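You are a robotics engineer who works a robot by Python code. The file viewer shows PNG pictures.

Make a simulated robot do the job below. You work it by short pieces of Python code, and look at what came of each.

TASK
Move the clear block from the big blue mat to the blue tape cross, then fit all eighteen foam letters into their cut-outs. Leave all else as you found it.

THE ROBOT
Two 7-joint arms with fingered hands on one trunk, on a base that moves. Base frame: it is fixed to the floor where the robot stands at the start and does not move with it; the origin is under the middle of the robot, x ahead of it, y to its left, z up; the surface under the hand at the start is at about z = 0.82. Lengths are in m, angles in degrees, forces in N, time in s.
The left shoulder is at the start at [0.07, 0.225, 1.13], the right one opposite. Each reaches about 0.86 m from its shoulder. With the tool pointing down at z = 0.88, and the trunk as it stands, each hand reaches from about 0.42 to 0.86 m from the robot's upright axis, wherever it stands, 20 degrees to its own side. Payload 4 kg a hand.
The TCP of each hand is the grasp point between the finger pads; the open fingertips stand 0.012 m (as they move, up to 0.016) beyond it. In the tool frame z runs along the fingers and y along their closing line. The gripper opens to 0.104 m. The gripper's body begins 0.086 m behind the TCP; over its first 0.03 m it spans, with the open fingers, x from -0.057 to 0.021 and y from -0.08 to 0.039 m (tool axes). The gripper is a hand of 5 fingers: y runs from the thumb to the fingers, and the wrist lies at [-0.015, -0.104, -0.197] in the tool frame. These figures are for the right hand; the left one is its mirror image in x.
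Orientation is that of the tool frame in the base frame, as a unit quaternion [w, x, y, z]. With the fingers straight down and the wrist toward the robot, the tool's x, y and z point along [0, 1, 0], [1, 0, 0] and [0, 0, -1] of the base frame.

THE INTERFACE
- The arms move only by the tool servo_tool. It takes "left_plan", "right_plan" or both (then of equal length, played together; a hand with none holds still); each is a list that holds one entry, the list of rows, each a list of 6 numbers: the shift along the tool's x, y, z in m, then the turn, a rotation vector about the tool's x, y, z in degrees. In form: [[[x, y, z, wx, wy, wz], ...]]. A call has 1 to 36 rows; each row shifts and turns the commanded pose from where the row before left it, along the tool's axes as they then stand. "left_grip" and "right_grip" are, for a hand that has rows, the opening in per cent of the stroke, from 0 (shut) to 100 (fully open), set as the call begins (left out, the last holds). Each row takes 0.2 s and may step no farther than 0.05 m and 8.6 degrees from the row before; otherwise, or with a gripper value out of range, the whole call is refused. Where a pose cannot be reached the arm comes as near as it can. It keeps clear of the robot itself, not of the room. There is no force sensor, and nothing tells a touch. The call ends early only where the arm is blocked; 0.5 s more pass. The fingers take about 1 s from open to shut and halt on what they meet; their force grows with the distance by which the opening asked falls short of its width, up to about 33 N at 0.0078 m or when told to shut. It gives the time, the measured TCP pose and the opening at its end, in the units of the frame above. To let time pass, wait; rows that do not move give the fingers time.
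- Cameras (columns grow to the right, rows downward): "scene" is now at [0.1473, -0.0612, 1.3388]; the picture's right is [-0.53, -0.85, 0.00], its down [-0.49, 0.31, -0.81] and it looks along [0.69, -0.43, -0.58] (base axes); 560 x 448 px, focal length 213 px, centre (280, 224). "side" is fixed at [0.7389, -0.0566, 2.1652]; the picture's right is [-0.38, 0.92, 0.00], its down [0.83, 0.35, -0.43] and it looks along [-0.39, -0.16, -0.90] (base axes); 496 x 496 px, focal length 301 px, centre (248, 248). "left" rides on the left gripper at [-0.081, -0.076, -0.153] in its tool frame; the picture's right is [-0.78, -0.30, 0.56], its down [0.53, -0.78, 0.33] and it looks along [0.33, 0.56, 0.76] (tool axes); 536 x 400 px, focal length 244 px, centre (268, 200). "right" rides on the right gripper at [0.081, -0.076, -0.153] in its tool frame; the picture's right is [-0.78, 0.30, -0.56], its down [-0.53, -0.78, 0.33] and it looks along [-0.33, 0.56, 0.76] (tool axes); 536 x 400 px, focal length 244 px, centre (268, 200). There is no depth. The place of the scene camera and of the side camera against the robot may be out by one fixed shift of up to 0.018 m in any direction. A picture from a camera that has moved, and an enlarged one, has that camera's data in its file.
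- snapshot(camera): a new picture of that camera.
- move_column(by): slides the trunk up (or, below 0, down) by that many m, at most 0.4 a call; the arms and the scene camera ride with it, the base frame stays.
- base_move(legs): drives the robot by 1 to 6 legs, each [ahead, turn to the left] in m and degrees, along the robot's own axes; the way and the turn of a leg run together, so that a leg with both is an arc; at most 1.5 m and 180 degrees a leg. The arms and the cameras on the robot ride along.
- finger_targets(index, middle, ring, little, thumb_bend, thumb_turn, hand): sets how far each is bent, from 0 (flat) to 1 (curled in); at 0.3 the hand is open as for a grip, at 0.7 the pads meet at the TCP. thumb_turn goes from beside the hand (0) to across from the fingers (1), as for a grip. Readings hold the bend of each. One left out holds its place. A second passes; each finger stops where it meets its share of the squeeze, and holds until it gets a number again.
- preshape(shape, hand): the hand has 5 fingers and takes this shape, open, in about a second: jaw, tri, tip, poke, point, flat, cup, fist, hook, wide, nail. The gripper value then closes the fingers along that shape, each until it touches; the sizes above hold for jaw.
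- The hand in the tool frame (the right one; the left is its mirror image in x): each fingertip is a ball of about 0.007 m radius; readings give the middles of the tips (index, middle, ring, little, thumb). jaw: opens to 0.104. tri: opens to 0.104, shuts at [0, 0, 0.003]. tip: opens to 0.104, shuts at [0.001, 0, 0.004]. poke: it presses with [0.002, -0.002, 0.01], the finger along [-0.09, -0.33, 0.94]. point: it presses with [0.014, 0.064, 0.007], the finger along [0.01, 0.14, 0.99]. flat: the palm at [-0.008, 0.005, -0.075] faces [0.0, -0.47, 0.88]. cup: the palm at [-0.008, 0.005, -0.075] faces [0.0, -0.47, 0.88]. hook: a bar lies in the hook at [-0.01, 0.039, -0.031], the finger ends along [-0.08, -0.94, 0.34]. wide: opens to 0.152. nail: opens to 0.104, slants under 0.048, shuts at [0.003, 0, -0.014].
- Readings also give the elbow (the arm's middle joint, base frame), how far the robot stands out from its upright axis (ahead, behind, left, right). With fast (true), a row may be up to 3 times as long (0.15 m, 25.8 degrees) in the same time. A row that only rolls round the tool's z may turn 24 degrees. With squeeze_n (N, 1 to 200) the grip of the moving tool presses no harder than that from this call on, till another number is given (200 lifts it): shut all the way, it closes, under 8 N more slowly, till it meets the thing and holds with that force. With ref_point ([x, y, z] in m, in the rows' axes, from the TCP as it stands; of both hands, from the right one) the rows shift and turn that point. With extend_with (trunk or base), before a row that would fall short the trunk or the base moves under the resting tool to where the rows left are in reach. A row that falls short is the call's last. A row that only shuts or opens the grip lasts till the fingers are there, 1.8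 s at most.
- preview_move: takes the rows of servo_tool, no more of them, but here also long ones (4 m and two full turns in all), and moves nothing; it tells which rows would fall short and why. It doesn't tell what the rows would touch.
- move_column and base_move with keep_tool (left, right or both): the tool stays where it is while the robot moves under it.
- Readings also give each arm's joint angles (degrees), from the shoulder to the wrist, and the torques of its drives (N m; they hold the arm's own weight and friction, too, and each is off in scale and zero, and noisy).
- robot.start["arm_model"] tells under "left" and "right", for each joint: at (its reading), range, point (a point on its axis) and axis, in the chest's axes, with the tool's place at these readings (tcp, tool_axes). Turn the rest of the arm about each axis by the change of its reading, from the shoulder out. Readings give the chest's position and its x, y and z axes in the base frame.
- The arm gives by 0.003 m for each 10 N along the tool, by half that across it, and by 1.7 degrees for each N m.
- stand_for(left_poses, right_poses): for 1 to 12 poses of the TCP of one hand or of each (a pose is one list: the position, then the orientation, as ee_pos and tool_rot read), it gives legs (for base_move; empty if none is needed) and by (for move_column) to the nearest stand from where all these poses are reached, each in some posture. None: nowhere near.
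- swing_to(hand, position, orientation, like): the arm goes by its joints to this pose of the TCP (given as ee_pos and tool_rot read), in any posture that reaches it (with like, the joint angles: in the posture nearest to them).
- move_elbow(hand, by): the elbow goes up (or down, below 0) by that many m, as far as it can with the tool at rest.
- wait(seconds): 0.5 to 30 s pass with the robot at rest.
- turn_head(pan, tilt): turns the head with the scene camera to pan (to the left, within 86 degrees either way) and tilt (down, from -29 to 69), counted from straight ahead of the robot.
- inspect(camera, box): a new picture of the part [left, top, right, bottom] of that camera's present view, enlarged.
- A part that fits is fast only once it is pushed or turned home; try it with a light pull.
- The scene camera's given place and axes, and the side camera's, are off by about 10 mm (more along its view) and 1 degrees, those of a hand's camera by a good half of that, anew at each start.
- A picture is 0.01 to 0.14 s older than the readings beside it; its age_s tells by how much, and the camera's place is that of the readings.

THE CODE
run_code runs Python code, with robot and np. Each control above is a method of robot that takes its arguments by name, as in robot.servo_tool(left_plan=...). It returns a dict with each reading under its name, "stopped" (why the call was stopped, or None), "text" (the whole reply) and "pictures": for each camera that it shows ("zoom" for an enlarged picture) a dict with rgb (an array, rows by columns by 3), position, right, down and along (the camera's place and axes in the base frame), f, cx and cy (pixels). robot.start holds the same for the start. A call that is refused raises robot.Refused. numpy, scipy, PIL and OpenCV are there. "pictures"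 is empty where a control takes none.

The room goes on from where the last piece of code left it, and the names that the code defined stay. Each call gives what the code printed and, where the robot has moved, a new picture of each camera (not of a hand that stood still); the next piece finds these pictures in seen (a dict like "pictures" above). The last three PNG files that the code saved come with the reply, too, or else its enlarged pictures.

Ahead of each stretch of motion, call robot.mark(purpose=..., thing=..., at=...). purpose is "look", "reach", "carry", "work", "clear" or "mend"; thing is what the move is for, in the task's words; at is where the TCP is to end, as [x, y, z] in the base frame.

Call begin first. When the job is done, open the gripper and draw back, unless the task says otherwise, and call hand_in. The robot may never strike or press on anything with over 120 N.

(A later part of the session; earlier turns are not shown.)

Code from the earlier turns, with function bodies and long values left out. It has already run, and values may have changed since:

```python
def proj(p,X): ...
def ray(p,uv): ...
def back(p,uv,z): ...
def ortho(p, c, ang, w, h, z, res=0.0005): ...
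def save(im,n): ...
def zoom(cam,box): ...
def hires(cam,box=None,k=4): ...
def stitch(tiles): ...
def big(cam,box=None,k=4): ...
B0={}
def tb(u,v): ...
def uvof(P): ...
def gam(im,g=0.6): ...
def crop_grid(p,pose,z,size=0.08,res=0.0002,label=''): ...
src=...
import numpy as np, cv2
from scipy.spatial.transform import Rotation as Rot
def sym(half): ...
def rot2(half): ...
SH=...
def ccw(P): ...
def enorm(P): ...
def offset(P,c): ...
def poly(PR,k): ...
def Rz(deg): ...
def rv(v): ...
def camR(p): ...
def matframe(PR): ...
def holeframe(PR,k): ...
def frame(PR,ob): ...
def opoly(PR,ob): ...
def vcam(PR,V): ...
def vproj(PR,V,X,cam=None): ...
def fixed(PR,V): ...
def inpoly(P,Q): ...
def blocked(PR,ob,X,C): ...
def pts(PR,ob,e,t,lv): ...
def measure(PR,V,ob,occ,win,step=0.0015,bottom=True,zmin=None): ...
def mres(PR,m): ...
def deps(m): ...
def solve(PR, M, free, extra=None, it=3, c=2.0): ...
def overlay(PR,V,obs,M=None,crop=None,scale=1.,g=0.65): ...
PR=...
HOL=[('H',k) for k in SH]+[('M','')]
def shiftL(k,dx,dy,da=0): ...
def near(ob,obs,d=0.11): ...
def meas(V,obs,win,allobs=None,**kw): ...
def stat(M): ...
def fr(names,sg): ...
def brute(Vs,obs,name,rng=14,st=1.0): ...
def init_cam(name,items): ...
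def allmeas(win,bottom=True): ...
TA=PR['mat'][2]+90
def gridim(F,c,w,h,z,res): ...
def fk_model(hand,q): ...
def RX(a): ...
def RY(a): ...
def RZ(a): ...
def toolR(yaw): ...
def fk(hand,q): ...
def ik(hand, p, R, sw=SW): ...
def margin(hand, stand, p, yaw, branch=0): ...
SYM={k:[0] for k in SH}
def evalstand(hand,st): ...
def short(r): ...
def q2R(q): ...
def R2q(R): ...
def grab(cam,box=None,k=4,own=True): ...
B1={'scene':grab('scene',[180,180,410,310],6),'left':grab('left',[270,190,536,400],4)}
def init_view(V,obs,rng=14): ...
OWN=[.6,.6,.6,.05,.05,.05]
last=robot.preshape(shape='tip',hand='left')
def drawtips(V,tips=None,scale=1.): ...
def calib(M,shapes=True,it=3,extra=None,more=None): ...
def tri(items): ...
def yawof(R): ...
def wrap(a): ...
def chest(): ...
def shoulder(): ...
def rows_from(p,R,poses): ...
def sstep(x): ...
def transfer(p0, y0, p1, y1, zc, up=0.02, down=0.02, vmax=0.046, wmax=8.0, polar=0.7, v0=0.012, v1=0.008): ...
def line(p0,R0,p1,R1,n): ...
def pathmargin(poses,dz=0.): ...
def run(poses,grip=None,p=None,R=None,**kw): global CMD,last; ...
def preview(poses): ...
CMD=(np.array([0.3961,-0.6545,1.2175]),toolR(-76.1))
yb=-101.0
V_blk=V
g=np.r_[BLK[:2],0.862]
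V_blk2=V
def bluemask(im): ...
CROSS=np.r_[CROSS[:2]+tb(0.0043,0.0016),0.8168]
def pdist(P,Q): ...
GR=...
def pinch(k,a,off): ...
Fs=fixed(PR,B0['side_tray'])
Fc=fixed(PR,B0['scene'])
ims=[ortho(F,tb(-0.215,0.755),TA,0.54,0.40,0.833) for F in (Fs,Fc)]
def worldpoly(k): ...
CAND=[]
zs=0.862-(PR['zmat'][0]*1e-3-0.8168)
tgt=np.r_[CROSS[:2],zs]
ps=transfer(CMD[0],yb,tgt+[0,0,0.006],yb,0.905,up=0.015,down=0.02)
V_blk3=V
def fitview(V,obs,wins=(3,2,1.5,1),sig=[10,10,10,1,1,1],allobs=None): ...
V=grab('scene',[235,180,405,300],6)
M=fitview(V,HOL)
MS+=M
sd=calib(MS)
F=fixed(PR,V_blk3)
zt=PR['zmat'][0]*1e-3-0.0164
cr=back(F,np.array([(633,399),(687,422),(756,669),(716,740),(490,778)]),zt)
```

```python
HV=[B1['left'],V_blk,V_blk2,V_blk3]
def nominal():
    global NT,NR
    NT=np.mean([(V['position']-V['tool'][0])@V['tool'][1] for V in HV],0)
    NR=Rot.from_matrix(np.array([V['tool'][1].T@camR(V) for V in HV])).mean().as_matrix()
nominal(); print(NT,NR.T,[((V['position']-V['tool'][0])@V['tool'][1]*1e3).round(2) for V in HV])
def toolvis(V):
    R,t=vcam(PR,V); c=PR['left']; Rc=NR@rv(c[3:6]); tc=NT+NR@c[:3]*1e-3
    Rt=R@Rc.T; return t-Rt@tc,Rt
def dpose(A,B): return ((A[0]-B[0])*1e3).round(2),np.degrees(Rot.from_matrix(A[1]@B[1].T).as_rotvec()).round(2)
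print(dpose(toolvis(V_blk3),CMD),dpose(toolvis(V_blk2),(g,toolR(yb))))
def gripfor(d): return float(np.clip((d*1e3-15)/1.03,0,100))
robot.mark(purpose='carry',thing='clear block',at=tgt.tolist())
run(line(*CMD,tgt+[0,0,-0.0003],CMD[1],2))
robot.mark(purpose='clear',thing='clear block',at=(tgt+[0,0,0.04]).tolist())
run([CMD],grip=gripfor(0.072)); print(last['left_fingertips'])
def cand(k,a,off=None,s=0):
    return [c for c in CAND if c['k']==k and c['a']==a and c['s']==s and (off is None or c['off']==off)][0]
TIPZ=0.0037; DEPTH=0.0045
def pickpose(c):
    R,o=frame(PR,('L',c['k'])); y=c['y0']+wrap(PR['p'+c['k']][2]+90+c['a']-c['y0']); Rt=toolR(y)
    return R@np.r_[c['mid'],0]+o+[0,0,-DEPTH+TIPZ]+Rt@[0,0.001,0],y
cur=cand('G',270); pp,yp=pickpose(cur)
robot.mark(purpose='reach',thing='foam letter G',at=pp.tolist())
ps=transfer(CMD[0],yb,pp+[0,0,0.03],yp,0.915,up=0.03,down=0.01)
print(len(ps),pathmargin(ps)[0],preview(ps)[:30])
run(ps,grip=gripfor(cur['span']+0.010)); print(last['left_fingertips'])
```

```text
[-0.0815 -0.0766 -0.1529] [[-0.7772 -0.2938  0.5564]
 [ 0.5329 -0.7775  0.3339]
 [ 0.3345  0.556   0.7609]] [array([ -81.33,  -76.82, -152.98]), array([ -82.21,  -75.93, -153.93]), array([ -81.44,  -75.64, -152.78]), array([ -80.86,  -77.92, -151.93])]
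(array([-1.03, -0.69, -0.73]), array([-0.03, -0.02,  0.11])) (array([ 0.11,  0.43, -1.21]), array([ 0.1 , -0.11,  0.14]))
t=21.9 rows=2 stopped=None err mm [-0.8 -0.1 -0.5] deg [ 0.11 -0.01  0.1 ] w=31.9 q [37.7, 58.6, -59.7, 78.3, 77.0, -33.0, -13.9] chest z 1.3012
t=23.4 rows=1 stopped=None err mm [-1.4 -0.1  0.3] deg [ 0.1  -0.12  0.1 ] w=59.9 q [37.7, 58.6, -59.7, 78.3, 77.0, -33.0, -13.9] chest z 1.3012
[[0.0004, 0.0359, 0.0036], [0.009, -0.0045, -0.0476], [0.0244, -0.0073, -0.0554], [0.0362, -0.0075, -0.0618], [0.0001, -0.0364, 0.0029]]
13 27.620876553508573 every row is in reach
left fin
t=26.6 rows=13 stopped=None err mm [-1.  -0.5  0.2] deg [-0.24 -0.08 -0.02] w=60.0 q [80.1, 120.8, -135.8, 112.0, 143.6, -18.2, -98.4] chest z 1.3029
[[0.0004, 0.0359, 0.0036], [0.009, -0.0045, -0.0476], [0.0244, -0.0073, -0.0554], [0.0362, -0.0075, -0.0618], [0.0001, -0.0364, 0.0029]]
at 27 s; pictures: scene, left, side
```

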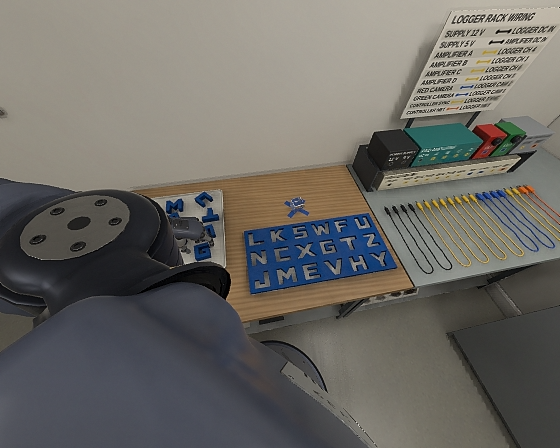

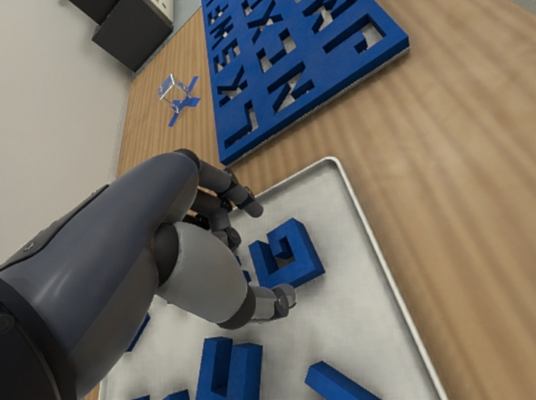

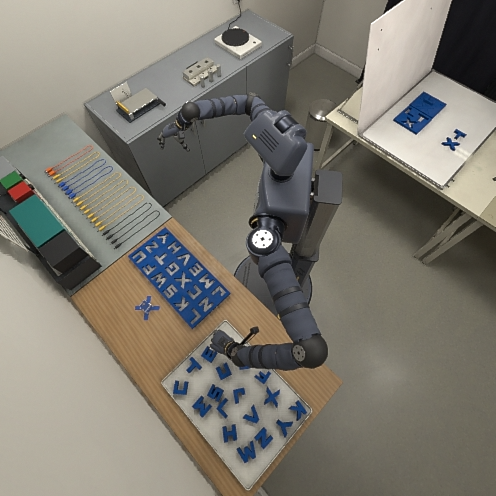

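```python
TRAY=list(SH); PLACED=[]
def static():
    return [('L',k) for k in TRAY]+[('H',k) for k in SH if k not in PLACED]+[('M','')]+[('F',k,'f'+k) for k in PLACED]
V=grab('left',[160,0,536,400],3); M=fitview(V,static()); print(stat(M),PR[V['own']]); MS+=M; HV.append(V)
Vs=grab('scene',[160,185,253,260],6); M=fitview(Vs,[('L',k) for k in 'GCMT']+[('H','L'),('M','')],wins=(1.5,1),sig=OWN); print(stat(M),PR[Vs['own']])
sd=calib(MS); nominal()
for k in ['h','ztray','zmat','mat','left']: print(k,PR[k],sd[k])
print(dpose(toolvis(V),CMD))
M=fitview(Vs,[('L',k) for k in 'GCMT']+[('H','L'),('M','')],wins=(1.5,1),sig=OWN)
def drawtips2(V,T,crop,scale,obs=[]):
    p,R=T; im=overlay(PR,V,obs,crop=crop,scale=scale); cam=vcam(PR,V)
    for t in V['tips'][[0,4]]:
        X=p+R@t; d=X-cam[1]; d/=np.linalg.norm(d); a=np.cross(d,[0,0,1]);a/=np.linalg.norm(a);b=np.cross(d,a); an=np.linspace(0,6.283,40)[:,None]
        q=(vproj(PR,V,X+0.007*(a*np.cos(an)+b*np.sin(an)))-np.maximum(crop[:2],0))*scale-0.5
        cv2.polylines(im,[(q*16).astype('i4')],True,(0,255,0),1,cv2.LINE_AA,4)
    return im
T=toolvis(V)
save(drawtips2(V,T,[150,520,560,1000],2,[('L','G')]),'a.png'); save(drawtips2(Vs,T,[80,170,360,440],3.5),'b.png')
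V_g=V
```

```text
n=2627 med|r|=0.21px 0.090mm out=0.01 [ 0.8447  0.9562 -0.4591 -0.1002  0.0522  0.0355]
n=914 med|r|=0.09px 0.057mm out=0.00 [-0.2722 -0.1453 -0.3877  0.0033  0.0099  0.0139]
h [25.4345] [0.0239]
ztray [821.859] [1.6163]
zmat [834.0417] [1.6141]
mat [ 406.53   -549.3628 -113.1318] [0.5923 0.551  0.0614]
left [ 2.0246  1.3151  6.5491 -0.0184  0.1235  0.1245] [0.9932 0.6882 1.2692 0.0472 0.0404 0.0565]
(array([ 0.14,  0.3 , -0.13]), array([-0.21, -0.12, -0.15]))
at 27 s; pictures: a.png, b.png
```

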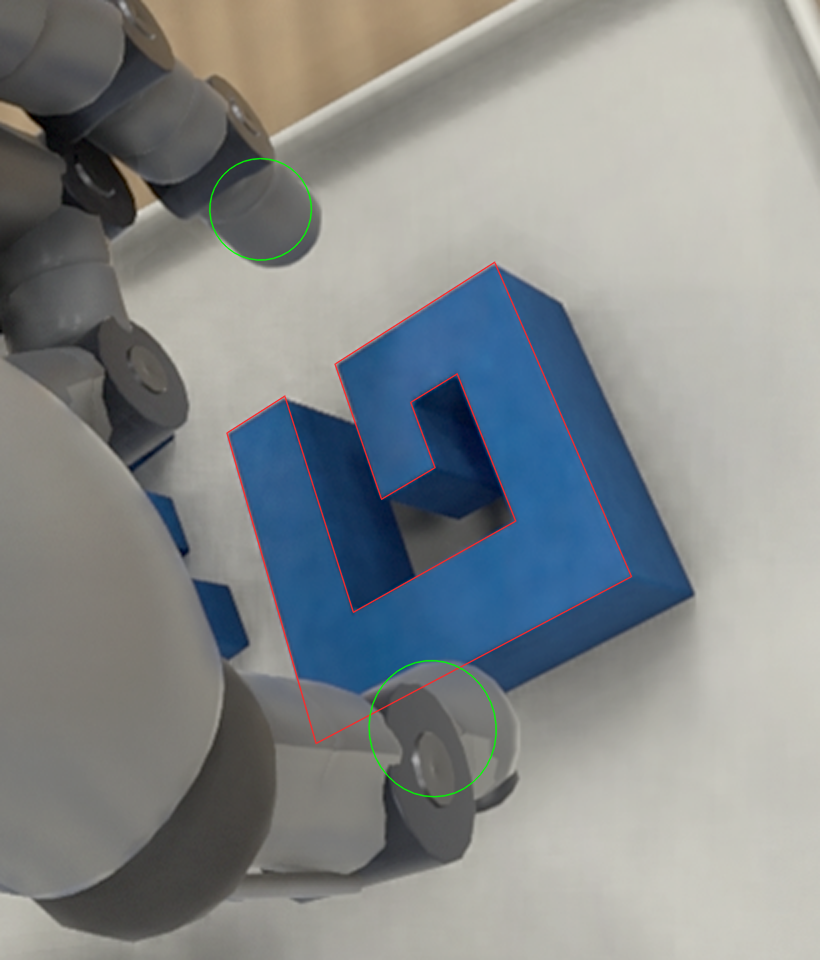

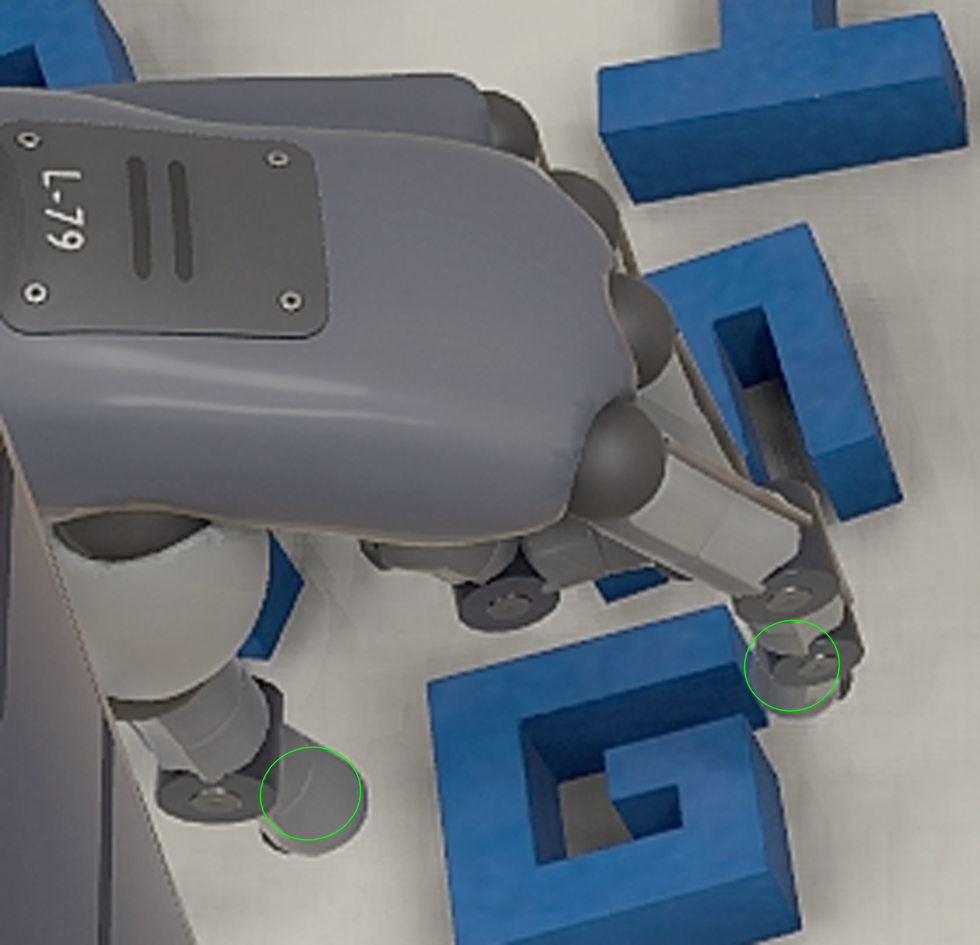

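```python
Msg=M
TIPOBS=[(V_g,V_g,0,np.array([272,220])/2+[150,520],1.5),(V_g,V_g,4,np.array([448,730])/2+[150,520],2.0),(Vs,V_g,0,np.array([793,672])/3.5+[80,170],0.8),(Vs,V_g,4,np.array([313,801])/3.5+[80,170],0.6)]
T=toolvis(V_g)
for i in (0,4):
    X=tri([(o[0],o[3]) for o in TIPOBS if o[2]==i]); print(i,((X-T[0])@T[1]*1e3).round(2),V_g['tips'][i]*1e3)
def tipextra():
    ex=[]
    for Va,Vh,i,uv,sg in TIPOBS:
        def fn(Va=Va,Vh=Vh,i=i,uv=uv,sg=sg):
            p,R=toolvis(Vh); return (vproj(PR,Va,p+R@Vh['tips'][i])-uv)/sg
        ex.append((fn,list({'left',Va['cam'],Va['own'],Vh['own']})))
    return ex
MS+=Msg
sd=calib(MS,extra=tipextra())
for k in ['h','ztray','zmat','mat','left']: print(k,PR[k],sd[k])
print([f().round(1) for f,n in tipextra()]); print(dpose(toolvis(V_g),CMD))
print([PR[v['own']].round(2) for v in HV])
```

```text
0 [ 0.89 35.41  6.42] [ 0.4 35.9  3.6]
4 [ -0.27 -36.77   4.97] [  0.1 -36.4   2.9]
h [25.4405] [0.0204]
ztray [824.1307] [0.5521]
zmat [836.3225] [0.5488]
mat [ 406.4517 -549.6904 -113.1447] [0.3909 0.3369 0.0476]
left [ 0.6338  0.2156  4.9156 -0.0051  0.125   0.1375] [0.2219 0.3054 0.4298 0.0394 0.0366 0.0484]
[array([-0.2, -1. ]), array([-0.9,  0.5]), array([0.1, 0.5]), array([0.1, 0.1])]
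(array([ 0.34,  0.36, -0.21]), array([-0.2 , -0.12, -0.15]))
[array([-0.1 , -0.42, -0.11,  0.03,  0.01, -0.04]), array([-0.2 , -0.8 ,  0.1 ,  0.02, -0.  ,  0.04]), array([ 0.83,  0.62, -0.24,  0.03, -0.03, -0.  ]), array([-0.43,  0.31, -0.35, -0.01,  0.04, -0.08]), array([ 0.58,  0.43, -0.32, -0.08,  0.05,  0.03])]
at 27 s; pictures: none, as the robot has not moved
```

```python
def corrected(V,p,R):
    # command that brings the real tool to (p,R), given where it was seen in V for the present command
    T=toolvis(V); return CMD[0]+(p-T[0]),R@T[1].T@CMD[1]
def ease(p,R,ss=(0.3,0.7,0.93,1)):
    w=Rot.from_matrix(R@CMD[1].T).as_rotvec(); d=p-CMD[0]
    return [(CMD[0]+d*[min(1,s*1.45),min(1,s*1.45),s],Rot.from_rotvec(w*min(1,s*1.45)).as_matrix()@CMD[1]) for s in ss]
DEPTH=0.0042; TIPZ=0.0033
def pickpose(c):
    R,o=frame(PR,('L',c['k'])); y=c['y0']+wrap(PR['p'+c['k']][2]+90+c['a']-c['y0']); Rt=toolR(y)
    return R@np.r_[c['mid'],0]+o+[0,0,-DEPTH+TIPZ]+Rt@[0,0.0007,0],y
def inhand(V,k,rel=None):
    # fit the held letter as a free body in view V (whose pose is already fitted)
    T=toolvis(V); name='f'+k
    if rel is not None: setframe(name,T[1]@rel[0],T[0]+T[1]@rel[1])
    ob=('F',k,name)
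    for win in (3,3,2,1.5,1,0.8):
        m=measure(PR,V,ob,[ob],win,step=0.001,bottom=win<2.5); sd=solve(PR,[m],{name:(PR[name].copy(),[3,3,1.5,2,2,3])})
    R,o=frame(PR,ob); return (T[1].T@R,T[1].T@(o-T[0])),m,sd[name]
def setframe(name,R,o):
    z=R[:,2]; ax=np.cross([0,0,1],z); an=np.arcsin(np.linalg.norm(ax)); w=np.degrees(ax/(np.linalg.norm(ax)+1e-12)*an); Q=rv(w).T@R
    PR[name]=np.r_[o*1e3,w[:2],np.degrees(np.arctan2(Q[1,0],Q[0,0]))]
pp,yp=pickpose(cur)
robot.mark(purpose='reach',thing='foam letter G',at=pp.tolist())
run(ease(*corrected(V_g,pp,toolR(yp))))
run([CMD],grip=0,squeeze_n=8); print(last['left_fingertips'])
TRAY.remove('G')
V=grab('left',[160,0,536,400],3); M=fitview(V,static(),wins=(2,1.5,1)); print(stat(M),PR[V['own']]); MS+=M; HV.append(V)
print('tool vs wanted',dpose(toolvis(V),(pp,toolR(yp))))
setframe('fG',*frame(PR,('L','G'))); f0=PR['fG'].copy()
rel,m,sd=inhand(V,'G'); print(stat([m]),'moved',(PR['fG']-f0).round(2),sd.round(2))
save(overlay(PR,V,[],[m],crop=[150,520,560,1000],scale=2),'a.png')
```

```text
t=27.8 rows=4 stopped=None err mm [-2.2  1.2  1.6] deg [ 0.26 -0.07 -0.27] w=60.0 q [87.9, 119.7, -143.8, 108.8, 139.8, -17.6, -96.6] chest z 1.3033
t=29.3 rows=1 stopped=None err mm [-2.1  1.4  1.4] deg [ 0.26 -0.07 -0.27] w=41.0 q [87.9, 119.7, -143.9, 108.8, 139.8, -17.6, -96.6] chest z 1.3032
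[[-0.0003, 0.028, 0.0042], [0.0081, -0.0045, -0.0526], [0.0246, -0.007, -0.0597], [0.0364, -0.0081, -0.0661], [0.0003, -0.0295, 0.0022]]
n=1812 med|r|=0.22px 0.091mm out=0.00 [ 0.8237  0.0704  0.8552 -0.0816 -0.0818  0.0951]
tool vs wanted (array([-1.44,  1.32,  0.6 ]), array([ 0.54,  0.03, -0.15]))
n=253 med|r|=0.14px 0.034mm out=0.00 moved [ 0.34  0.11  0.04 -0.26 -0.04  0.58] [0.04 0.07 0.12 0.13 0.09 0.08]
at 29 s; pictures: scene, left, side, a.png
```

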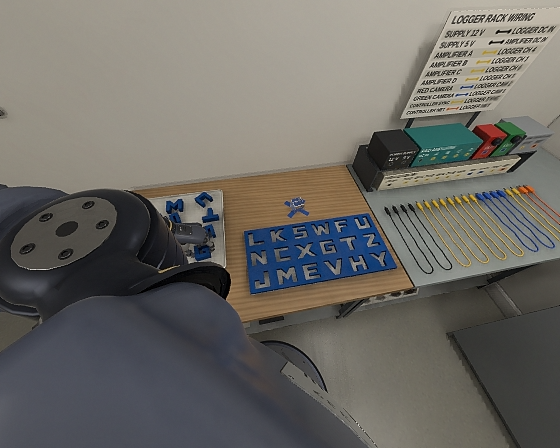

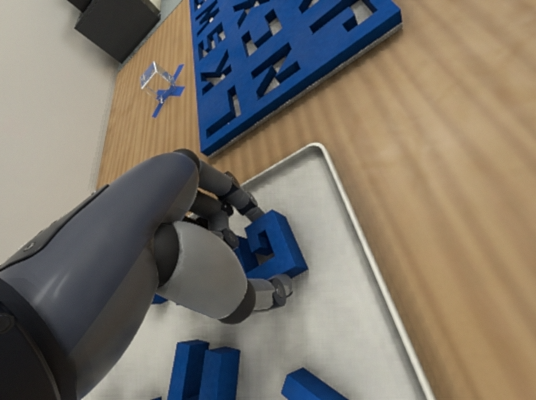

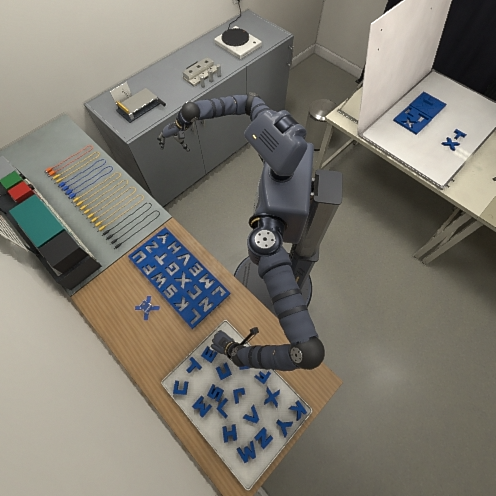

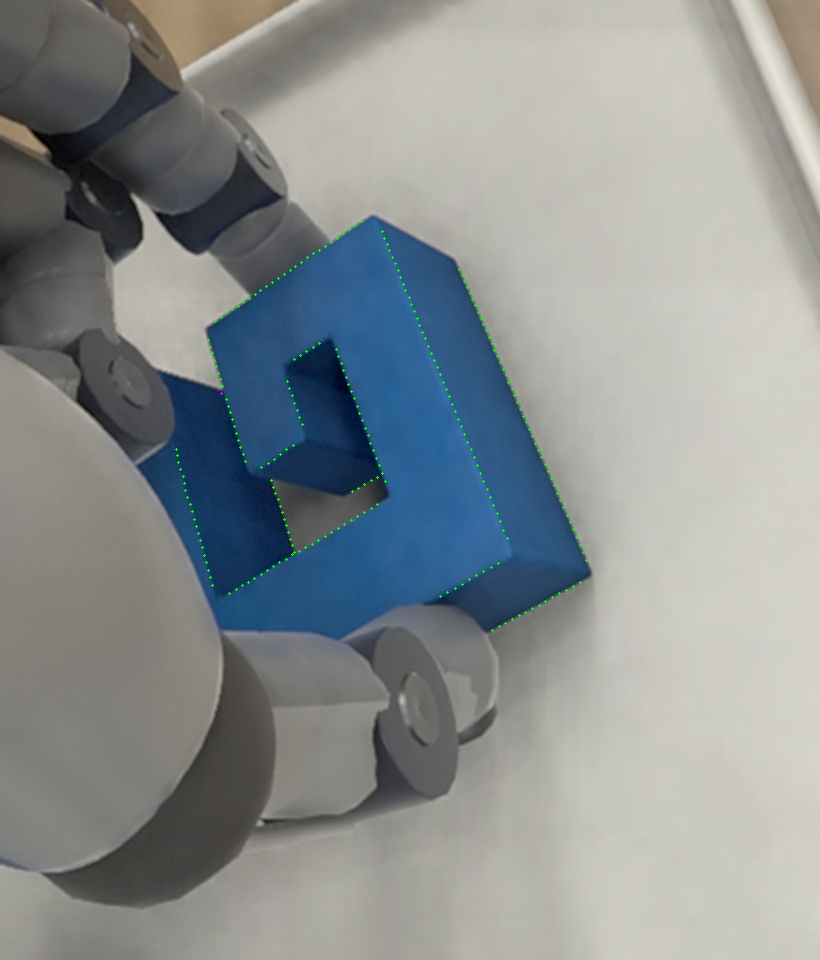

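```python
def goal(c,h):
    # letter frame (top middle) with its underside h above the mat's top
    Rh,oh=holeframe(PR,c['k']); return Rh@Rz(c['s']),oh+[0,0,PR['th'][0]*1e-3+h]
def toolfor(c,rel,h):
    R,o=goal(c,h); Rt=R@rel[0].T; return o-Rt@rel[1],Rt
def retilt(ps,R0,R1):
    # blend the small tilts of the two ends into a path of upright poses
    e0=Rot.from_matrix(R0@toolR(yawof(R0)).T).as_rotvec(); e1=Rot.from_matrix(R1@toolR(yawof(R1)).T).as_rotvec(); n=len(ps)
    return [(p,Rot.from_rotvec(e0+(e1-e0)*sstep((i+1)/n*1.15)).as_matrix()@R) for i,(p,R) in enumerate(ps)]
def path(p1,R1,ya,yb_,zc,up,down,**kw):
    y0=ya+wrap(yawof(CMD[1])-ya); y1=yb_+wrap(yawof(R1)-yb_)
    return retilt(transfer(CMD[0],y0,p1,y1,zc,up=up,down=down,**kw),CMD[1],R1)
def holeerr(c):
    k=c['k']; R,o=frame(PR,('F',k,'f'+k)); Rg,og=goal(c,0); th=PR['th'][0]*1e-3; P=poly(PR,k)
    Bt=((np.column_stack([P,-th+0*P[:,0]])@R.T+o)-(og-[0,0,th]))@Rg
    Hp=offset(P,PR['clr'][0]*1e-3); Q=np.vstack([Bt[:,:2]+(np.roll(Bt[:,:2],-1,0)-Bt[:,:2])*s for s in (0,.5)])
    gap=min(-pdist(Hp,Q).max(),pdist(Bt[:,:2],Hp).min())*1e3
    w=np.degrees(Rot.from_matrix(Rg.T@R).as_rotvec()); b=((o-R[:,2]*th)-(og-[0,0,th]))@Rg*1e3
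    return dict(xy=b[:2].round(2),z=round(b[2],2),zlo=round(Bt[:,2].min()*1e3,2),yaw=round(w[2],2),tilt=w[:2].round(2),gap=round(gap,2))
def lookhole(c,rel,show=True,box=[130,0,536,400]):
    k=c['k']; V=grab('left',box,3); Rr=V['tool'][1]; setframe('f'+k,Rr@rel[0],V['tool'][0]+Rr@rel[1]); me=('F',k,'f'+k)
    st=[o for o in static() if o!=('H',k)]
    M=fitview(V,st,wins=(2.5,2,1.5,1),allobs=st+[me]); rel,m,sd=inhand(V,k,rel)
    M=fitview(V,st,wins=(1,),allobs=st+[me])
    print('view',stat(M),'| letter',stat([m]),'sd',sd.round(2)); print('  tool-cmd',*dpose(toolvis(V),CMD),'ERR',holeerr(c),'tips',last['left_fingertips'][0],last['left_fingertips'][4])
    if show:
        q=vproj(PR,V,frame(PR,me)[1]); save(overlay(PR,V,[('H',k)],[m]+M,crop=[q[0]-250,q[1]-250,q[0]+300,q[1]+250],scale=1.6),'a.png')
    return V,rel,M
p1,R1=toolfor(cur,rel,0.008)
ps=path(p1,R1,cur['y0'],cur['y1'],0.905,0.02,0.012)
print(len(ps),pathmargin(ps)[0],preview(ps)[:30])
robot.mark(purpose='carry',thing='foam letter G',at=toolfor(cur,rel,-0.008)[0].tolist())
run(ps)
rel0=rel
V,rel,M=lookhole(cur,rel); MS+=M; HV.append(V); print('slip',dpose(rel[::-1],rel0[::-1]))
```

```text
14 25.555163826899104 every row is in reach
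left fin
t=32.8 rows=14 stopped=None err mm [-1.   2.6 -1.8] deg [0.03 0.11 0.35] w=42.6 q [35.8, 50.6, -63.9, 105.7, 44.2, -45.9, 17.5] chest z 1.2984
view n=1657 med|r|=0.18px 0.056mm out=0.02 | letter n=227 med|r|=0.19px 0.046mm out=0.00 sd [0.05 0.1  0.15 0.13 0.1  0.09]
  tool-cmd [-1.18  0.37 -1.25] [0.09 0.11 0.27] ERR {'xy': array([-0.51, -1.99]), 'z': np.float64(7.14), 'zlo': np.float64(6.41), 'yaw': np.float64(0.39), 'tilt': array([-1.29,  0.39]), 'gap': np.float64(-1.32)} tips [-0.0003, 0.028, 0.0042] [-0.0012, -0.0301, 0.0028]
slip (array([-0.28, -0.45, -0.4 ]), array([ 0.33, -1.16, -0.11]))
at 33 s; pictures: scene, left, side, a.png
```

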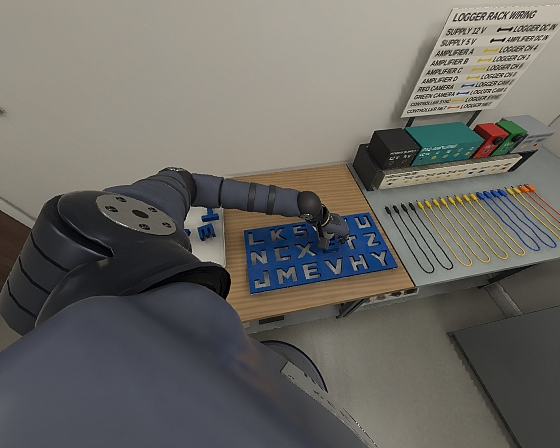

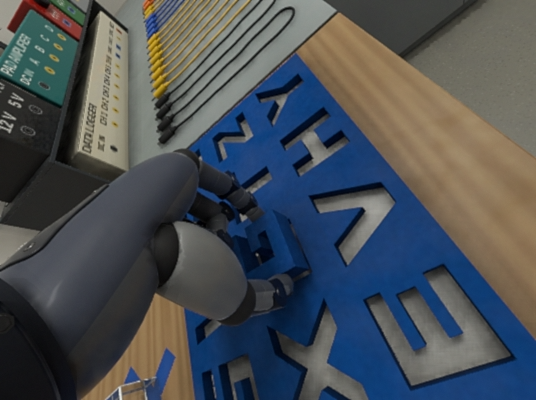

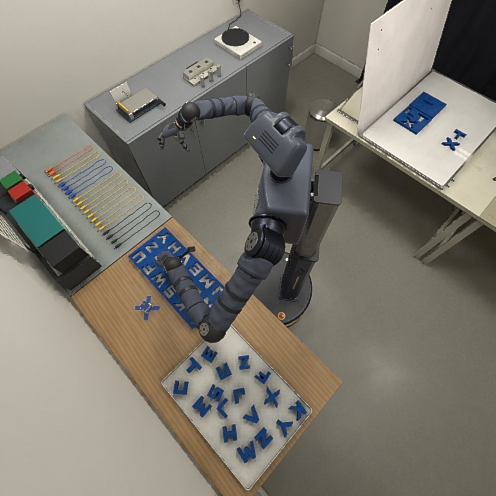

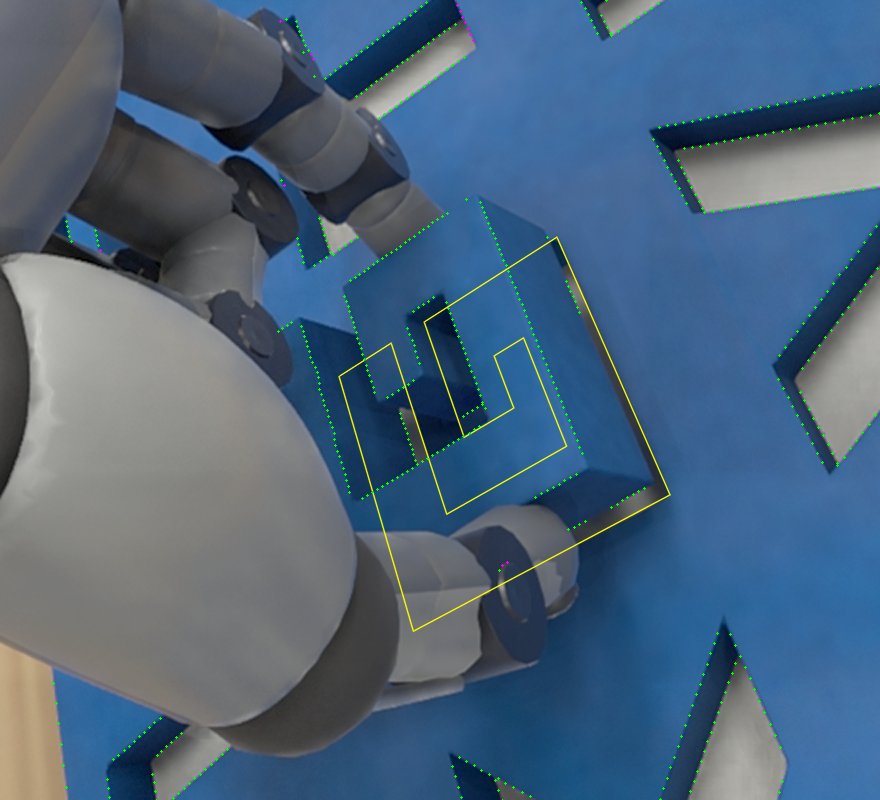

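```python
src=src.replace("good&=~bw|(D.sum(2)>0)","good&=~bw|(D.sum(2)>0)|(outs<0.2)"); open('vis.py','w').write(src); exec(src)
rel,m,sd=inhand(V,'G',rel); print(stat([m]),sd.round(2),holeerr(cur))
robot.mark(purpose='carry',thing='foam letter G',at=toolfor(cur,rel,-0.008)[0].tolist())
run(ease(*corrected(V,*toolfor(cur,rel,0.002)),ss=(0.6,1)))
rel0=rel
V,rel,M=lookhole(cur,rel); print('slip',dpose(rel[::-1],rel0[::-1]))
```

```text
n=250 med|r|=0.16px 0.040mm out=0.00 [0.04 0.08 0.13 0.12 0.09 0.09] {'xy': array([-0.56, -2.06]), 'z': np.float64(7.22), 'zlo': np.float64(6.45), 'yaw': np.float64(0.41), 'tilt': array([-1.35,  0.41]), 'gap': np.float64(-1.4)}
t=33.5 rows=2 stopped=None err mm [-1.  -0.4 -0.3] deg [ 0.36  0.14 -0.05] w=42.6 q [35.6, 50.3, -64.2, 105.2, 42.9, -45.4, 16.8] chest z 1.2984
view n=1671 med|r|=0.20px 0.059mm out=0.02 | letter n=257 med|r|=0.18px 0.044mm out=0.00 sd [0.04 0.09 0.13 0.13 0.1  0.08]
  tool-cmd [-0.77  0.13 -0.15] [ 0.3   0.05 -0.16] ERR {'xy': array([0.08, 0.5 ]), 'z': np.float64(3.05), 'zlo': np.float64(2.96), 'yaw': np.float64(-0.42), 'tilt': array([-0.01,  0.2 ]), 'gap': np.float64(0.14)} tips [-0.0003, 0.028, 0.0042] [-0.0012, -0.0301, 0.0028]
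slip (array([0.03, 0.02, 0.05]), array([-0.01,  0.01, -0.01]))
at 34 s; pictures: scene, left, side, a.png
```

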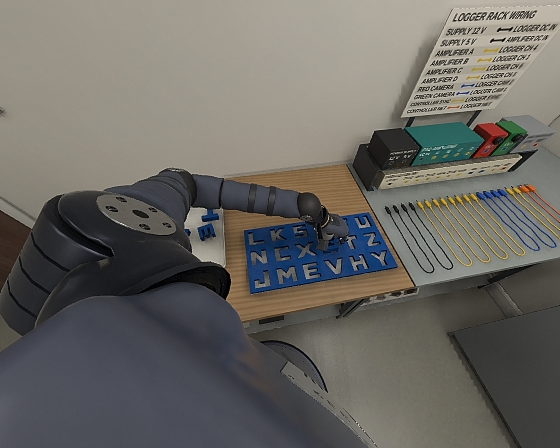

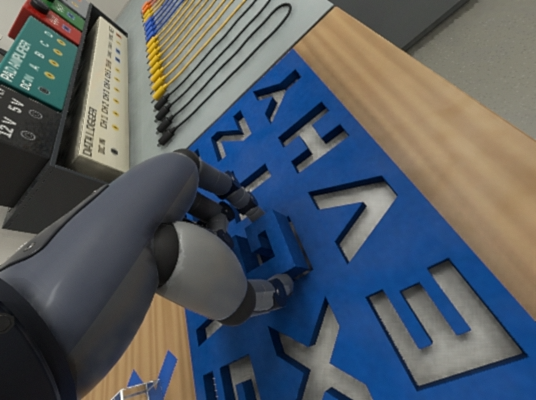

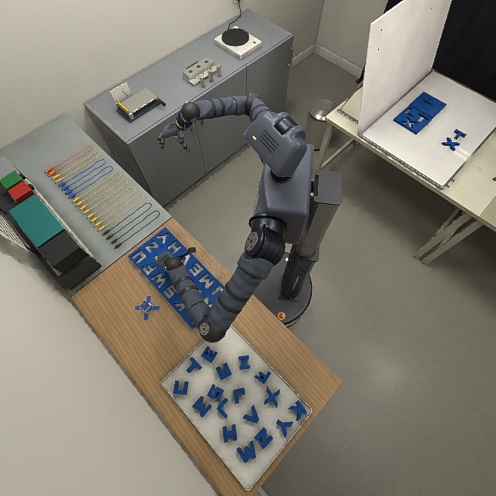

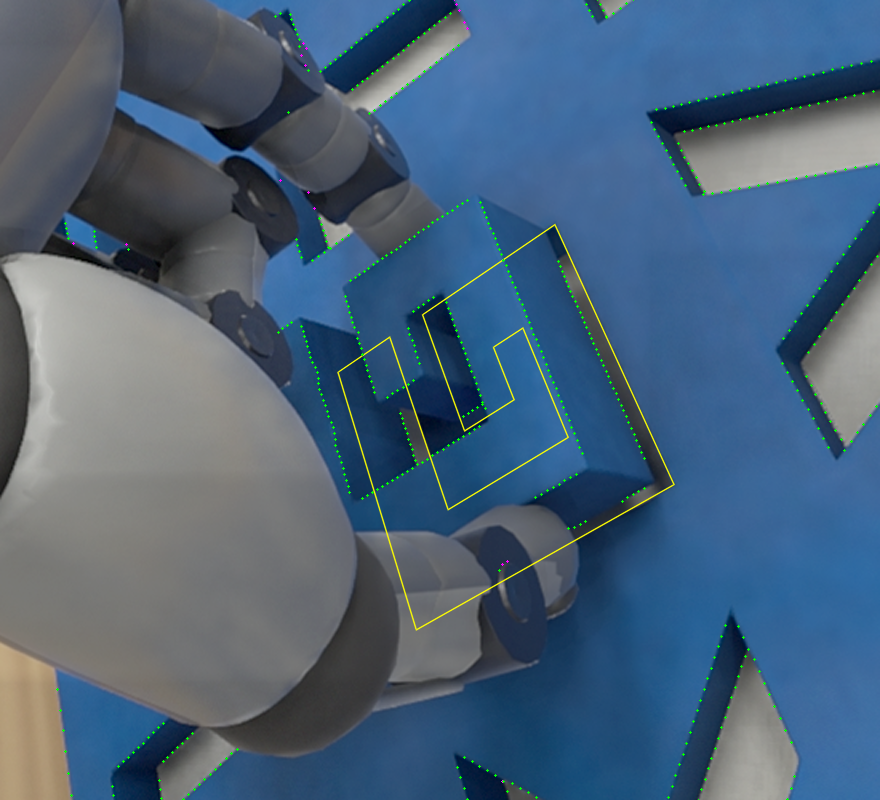

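```python
def enter(V,c,rel,hs):
    return [corrected(V,*toolfor(c,rel,h)) for h in hs]
run(enter(V,cur,rel,[0.0012,-0.001,-0.003]))
rel0=rel
V,rel,M=lookhole(cur,rel); print('slip',dpose(rel[::-1],rel0[::-1]))
T=toolvis(V); print('tip bottoms above mat',[round((T[0]+T[1]@t)[2]*1e3-r-PR['zmat'][0],2) for t,r in zip(V['tips'][[0,4]],(7,8))])
```

```text
t=34.6 rows=3 stopped=None err mm [-0.7  0.3 -0.3] deg [-0.31 -0.1  -0.03] w=42.9 q [34.4, 50.0, -64.0, 104.9, 40.7, -44.5, 17.9] chest z 1.2984
view n=1629 med|r|=0.20px 0.058mm out=0.03 | letter n=256 med|r|=0.23px 0.058mm out=0.01 sd [0.04 0.09 0.14 0.14 0.11 0.09]
  tool-cmd [-0.8  -0.11  0.02] [-0.21 -0.16 -0.07] ERR {'xy': array([-0.32,  0.05]), 'z': np.float64(-2.05), 'zlo': np.float64(-2.27), 'yaw': np.float64(-0.25), 'tilt': array([0.29, 0.23]), 'gap': np.float64(0.39)} tips [-0.0003, 0.028, 0.0042] [0.0003, -0.0297, 0.0035]
slip (array([-0.11, -0.44, -0.73]), array([ 0.6 , -0.11,  0.36]))
tip bottoms above mat [np.float64(6.2), np.float64(5.95)]
at 35 s; pictures: scene, left, side, a.png
```

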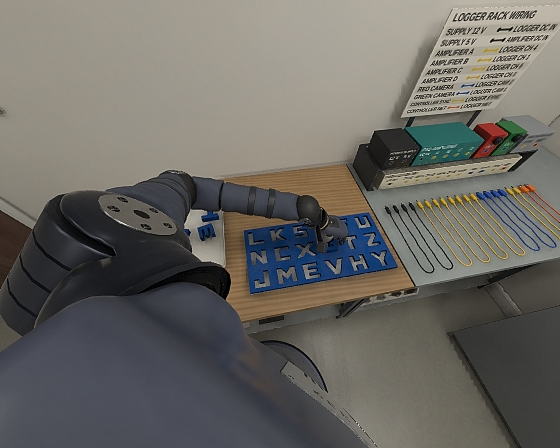

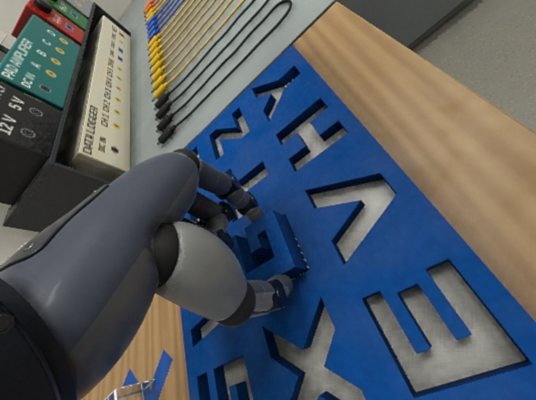

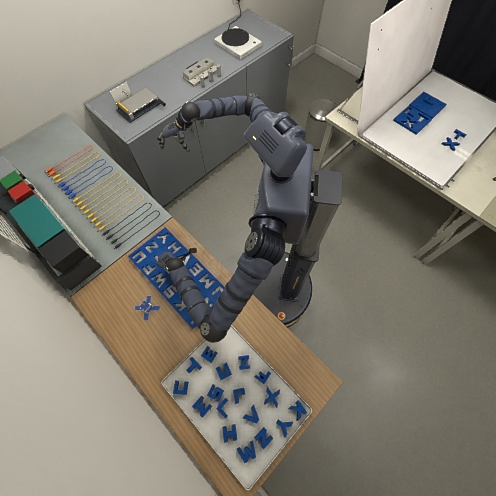

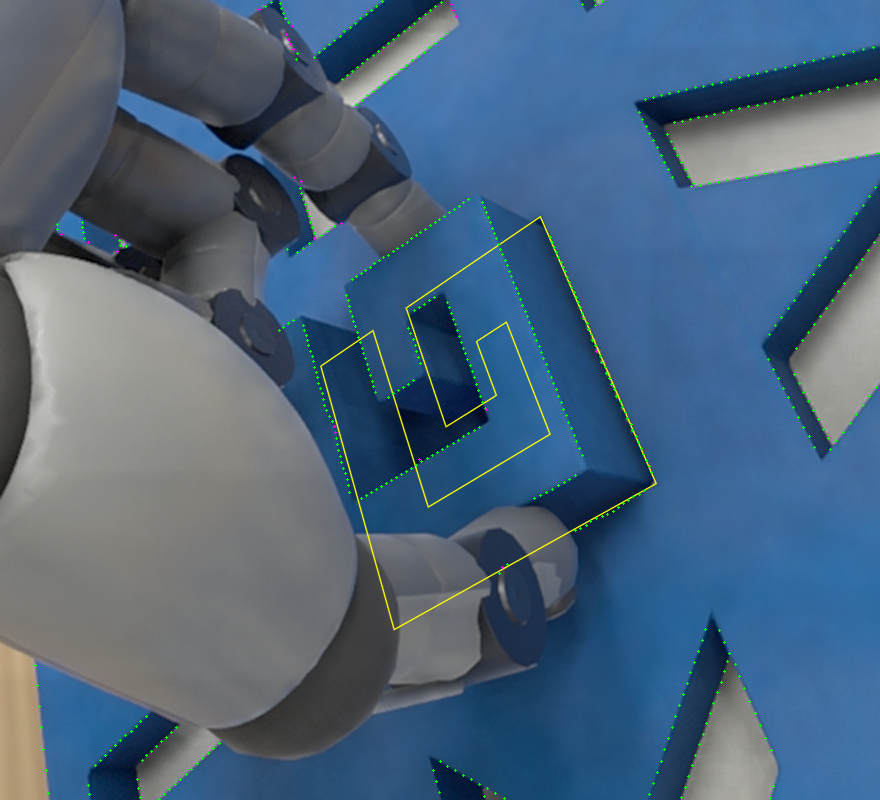

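```python
def inhand(V,k,rel=None,bottom=True,sig=[3,3,1.5,2,2,3],occ=[]):
    T=toolvis(V) if V['cam']=='left' else None; name='f'+k
    if rel is not None: setframe(name,T[1]@rel[0],T[0]+T[1]@rel[1])
    ob=('F',k,name)
    for win in (3,3,2,1.5,1,0.8):
        m=measure(PR,V,ob,[ob]+occ,win,step=0.001,bottom=bottom and win<2.5); sd=solve(PR,[m],{name:(PR[name].copy(),sig)})
    R,o=frame(PR,ob); return ((T[1].T@R,T[1].T@(o-T[0])) if T else None),m,sd[name]
rel,m,sd=inhand(V,'G',rel0,bottom=False); print(stat([m]),sd.round(2),holeerr(cur),dpose(rel[::-1],rel0[::-1]))
p,R=CMD
run([(p-[0,0,0.0028],R),(p-[0,0,0.0052],R)])
V=grab('left',[130,0,536,400],3); me=('F','G','fG'); st=[o for o in static() if o!=('H','G')]; M=fitview(V,st,wins=(2,1.5,1),allobs=st+[me])
rel,m,sd=inhand(V,'G',rel,bottom=False); print(stat([m]),holeerr(cur),dpose(rel[::-1],rel0[::-1]),last['left_fingertips'])
robot.mark(purpose='clear',thing='foam letter G',at=(CMD[0]+[0,0,0.03]).tolist())
run([CMD],grip=gripfor(cur['span']+0.007)); print(last['left_fingertips'])
V=grab('left',[130,0,536,400],3); M=fitview(V,st,wins=(2,1.5,1),allobs=st+[me])
q=vproj(PR,V,frame(PR,me)[1])
for h in (-0.008,-0.0112):
    setframe('fG',*goal(cur,h)); _,m,sd=inhand(V,'G',None,bottom=False); print(h,stat([m]),holeerr(cur))
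save(overlay(PR,V,[('H','G')],[m]+M,crop=[q[0]-250,q[1]-250,q[0]+300,q[1]+250],scale=1.6),'a.png')
```

```text
n=193 med|r|=0.15px 0.037mm out=0.00 [0.1  0.22 0.31 0.26 0.15 0.1 ] {'xy': array([0.07, 0.48]), 'z': np.float64(-2.57), 'zlo': np.float64(-2.87), 'yaw': np.float64(-0.31), 'tilt': array([ 0.62, -0.08]), 'gap': np.float64(0.21)} (array([ 0.19, -0.17, -0.21]), array([0.3 , 0.23, 0.4 ]))
t=35.3 rows=2 stopped=None err mm [-0.9  0.2  0.8] deg [-0.31 -0.1  -0.03] w=42.9 q [34.1, 49.7, -64.1, 104.3, 40.4, -44.0, 17.8] chest z 1.2984
n=192 med|r|=0.14px 0.035mm out=0.00 {'xy': array([0.31, 0.52]), 'z': np.float64(-7.06), 'zlo': np.float64(-7.95), 'yaw': np.float64(-0.3), 'tilt': array([ 1.79, -0.24]), 'gap': np.float64(0.18)} (array([ 0.16, -0.18, -0.26]), array([0.15, 1.4 , 0.37])) [[-0.0003, 0.028, 0.0042], [0.0091, -0.0015, -0.0586], [0.0253, -0.0036, -0.0657], [0.0364, -0.006, -0.0694], [0.0003, -0.0297, 0.0035]]
t=36.6 rows=1 stopped=None err mm [-0.8 -0.   0.8] deg [-0.31 -0.1  -0.03] w=53.9 q [34.1, 49.7, -64.1, 104.3, 40.5, -44.0, 17.8] chest z 1.2984
[[0.0001, 0.0334, 0.0044], [0.0096, -0.0042, -0.0489], [0.0247, -0.0073, -0.0579], [0.0371, -0.008, -0.0649], [0.0001, -0.0347, 0.003]]
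-0.008 n=210 med|r|=0.18px 0.045mm out=0.01 {'xy': array([ 0.38, -0.34]), 'z': np.float64(-11.19), 'zlo': np.float64(-11.33), 'yaw': np.float64(-0.17), 'tilt': array([-0.1 ,  0.24]), 'gap': np.float64(0.37)}
-0.0112 n=210 med|r|=0.18px 0.045mm out=0.01 {'xy': array([ 0.38, -0.34]), 'z': np.float64(-11.19), 'zlo': np.float64(-11.33), 'yaw': np.float64(-0.17), 'tilt': array([-0.1 ,  0.24]), 'gap': np.float64(0.37)}
at 37 s; pictures: scene, left, side, a.png
```

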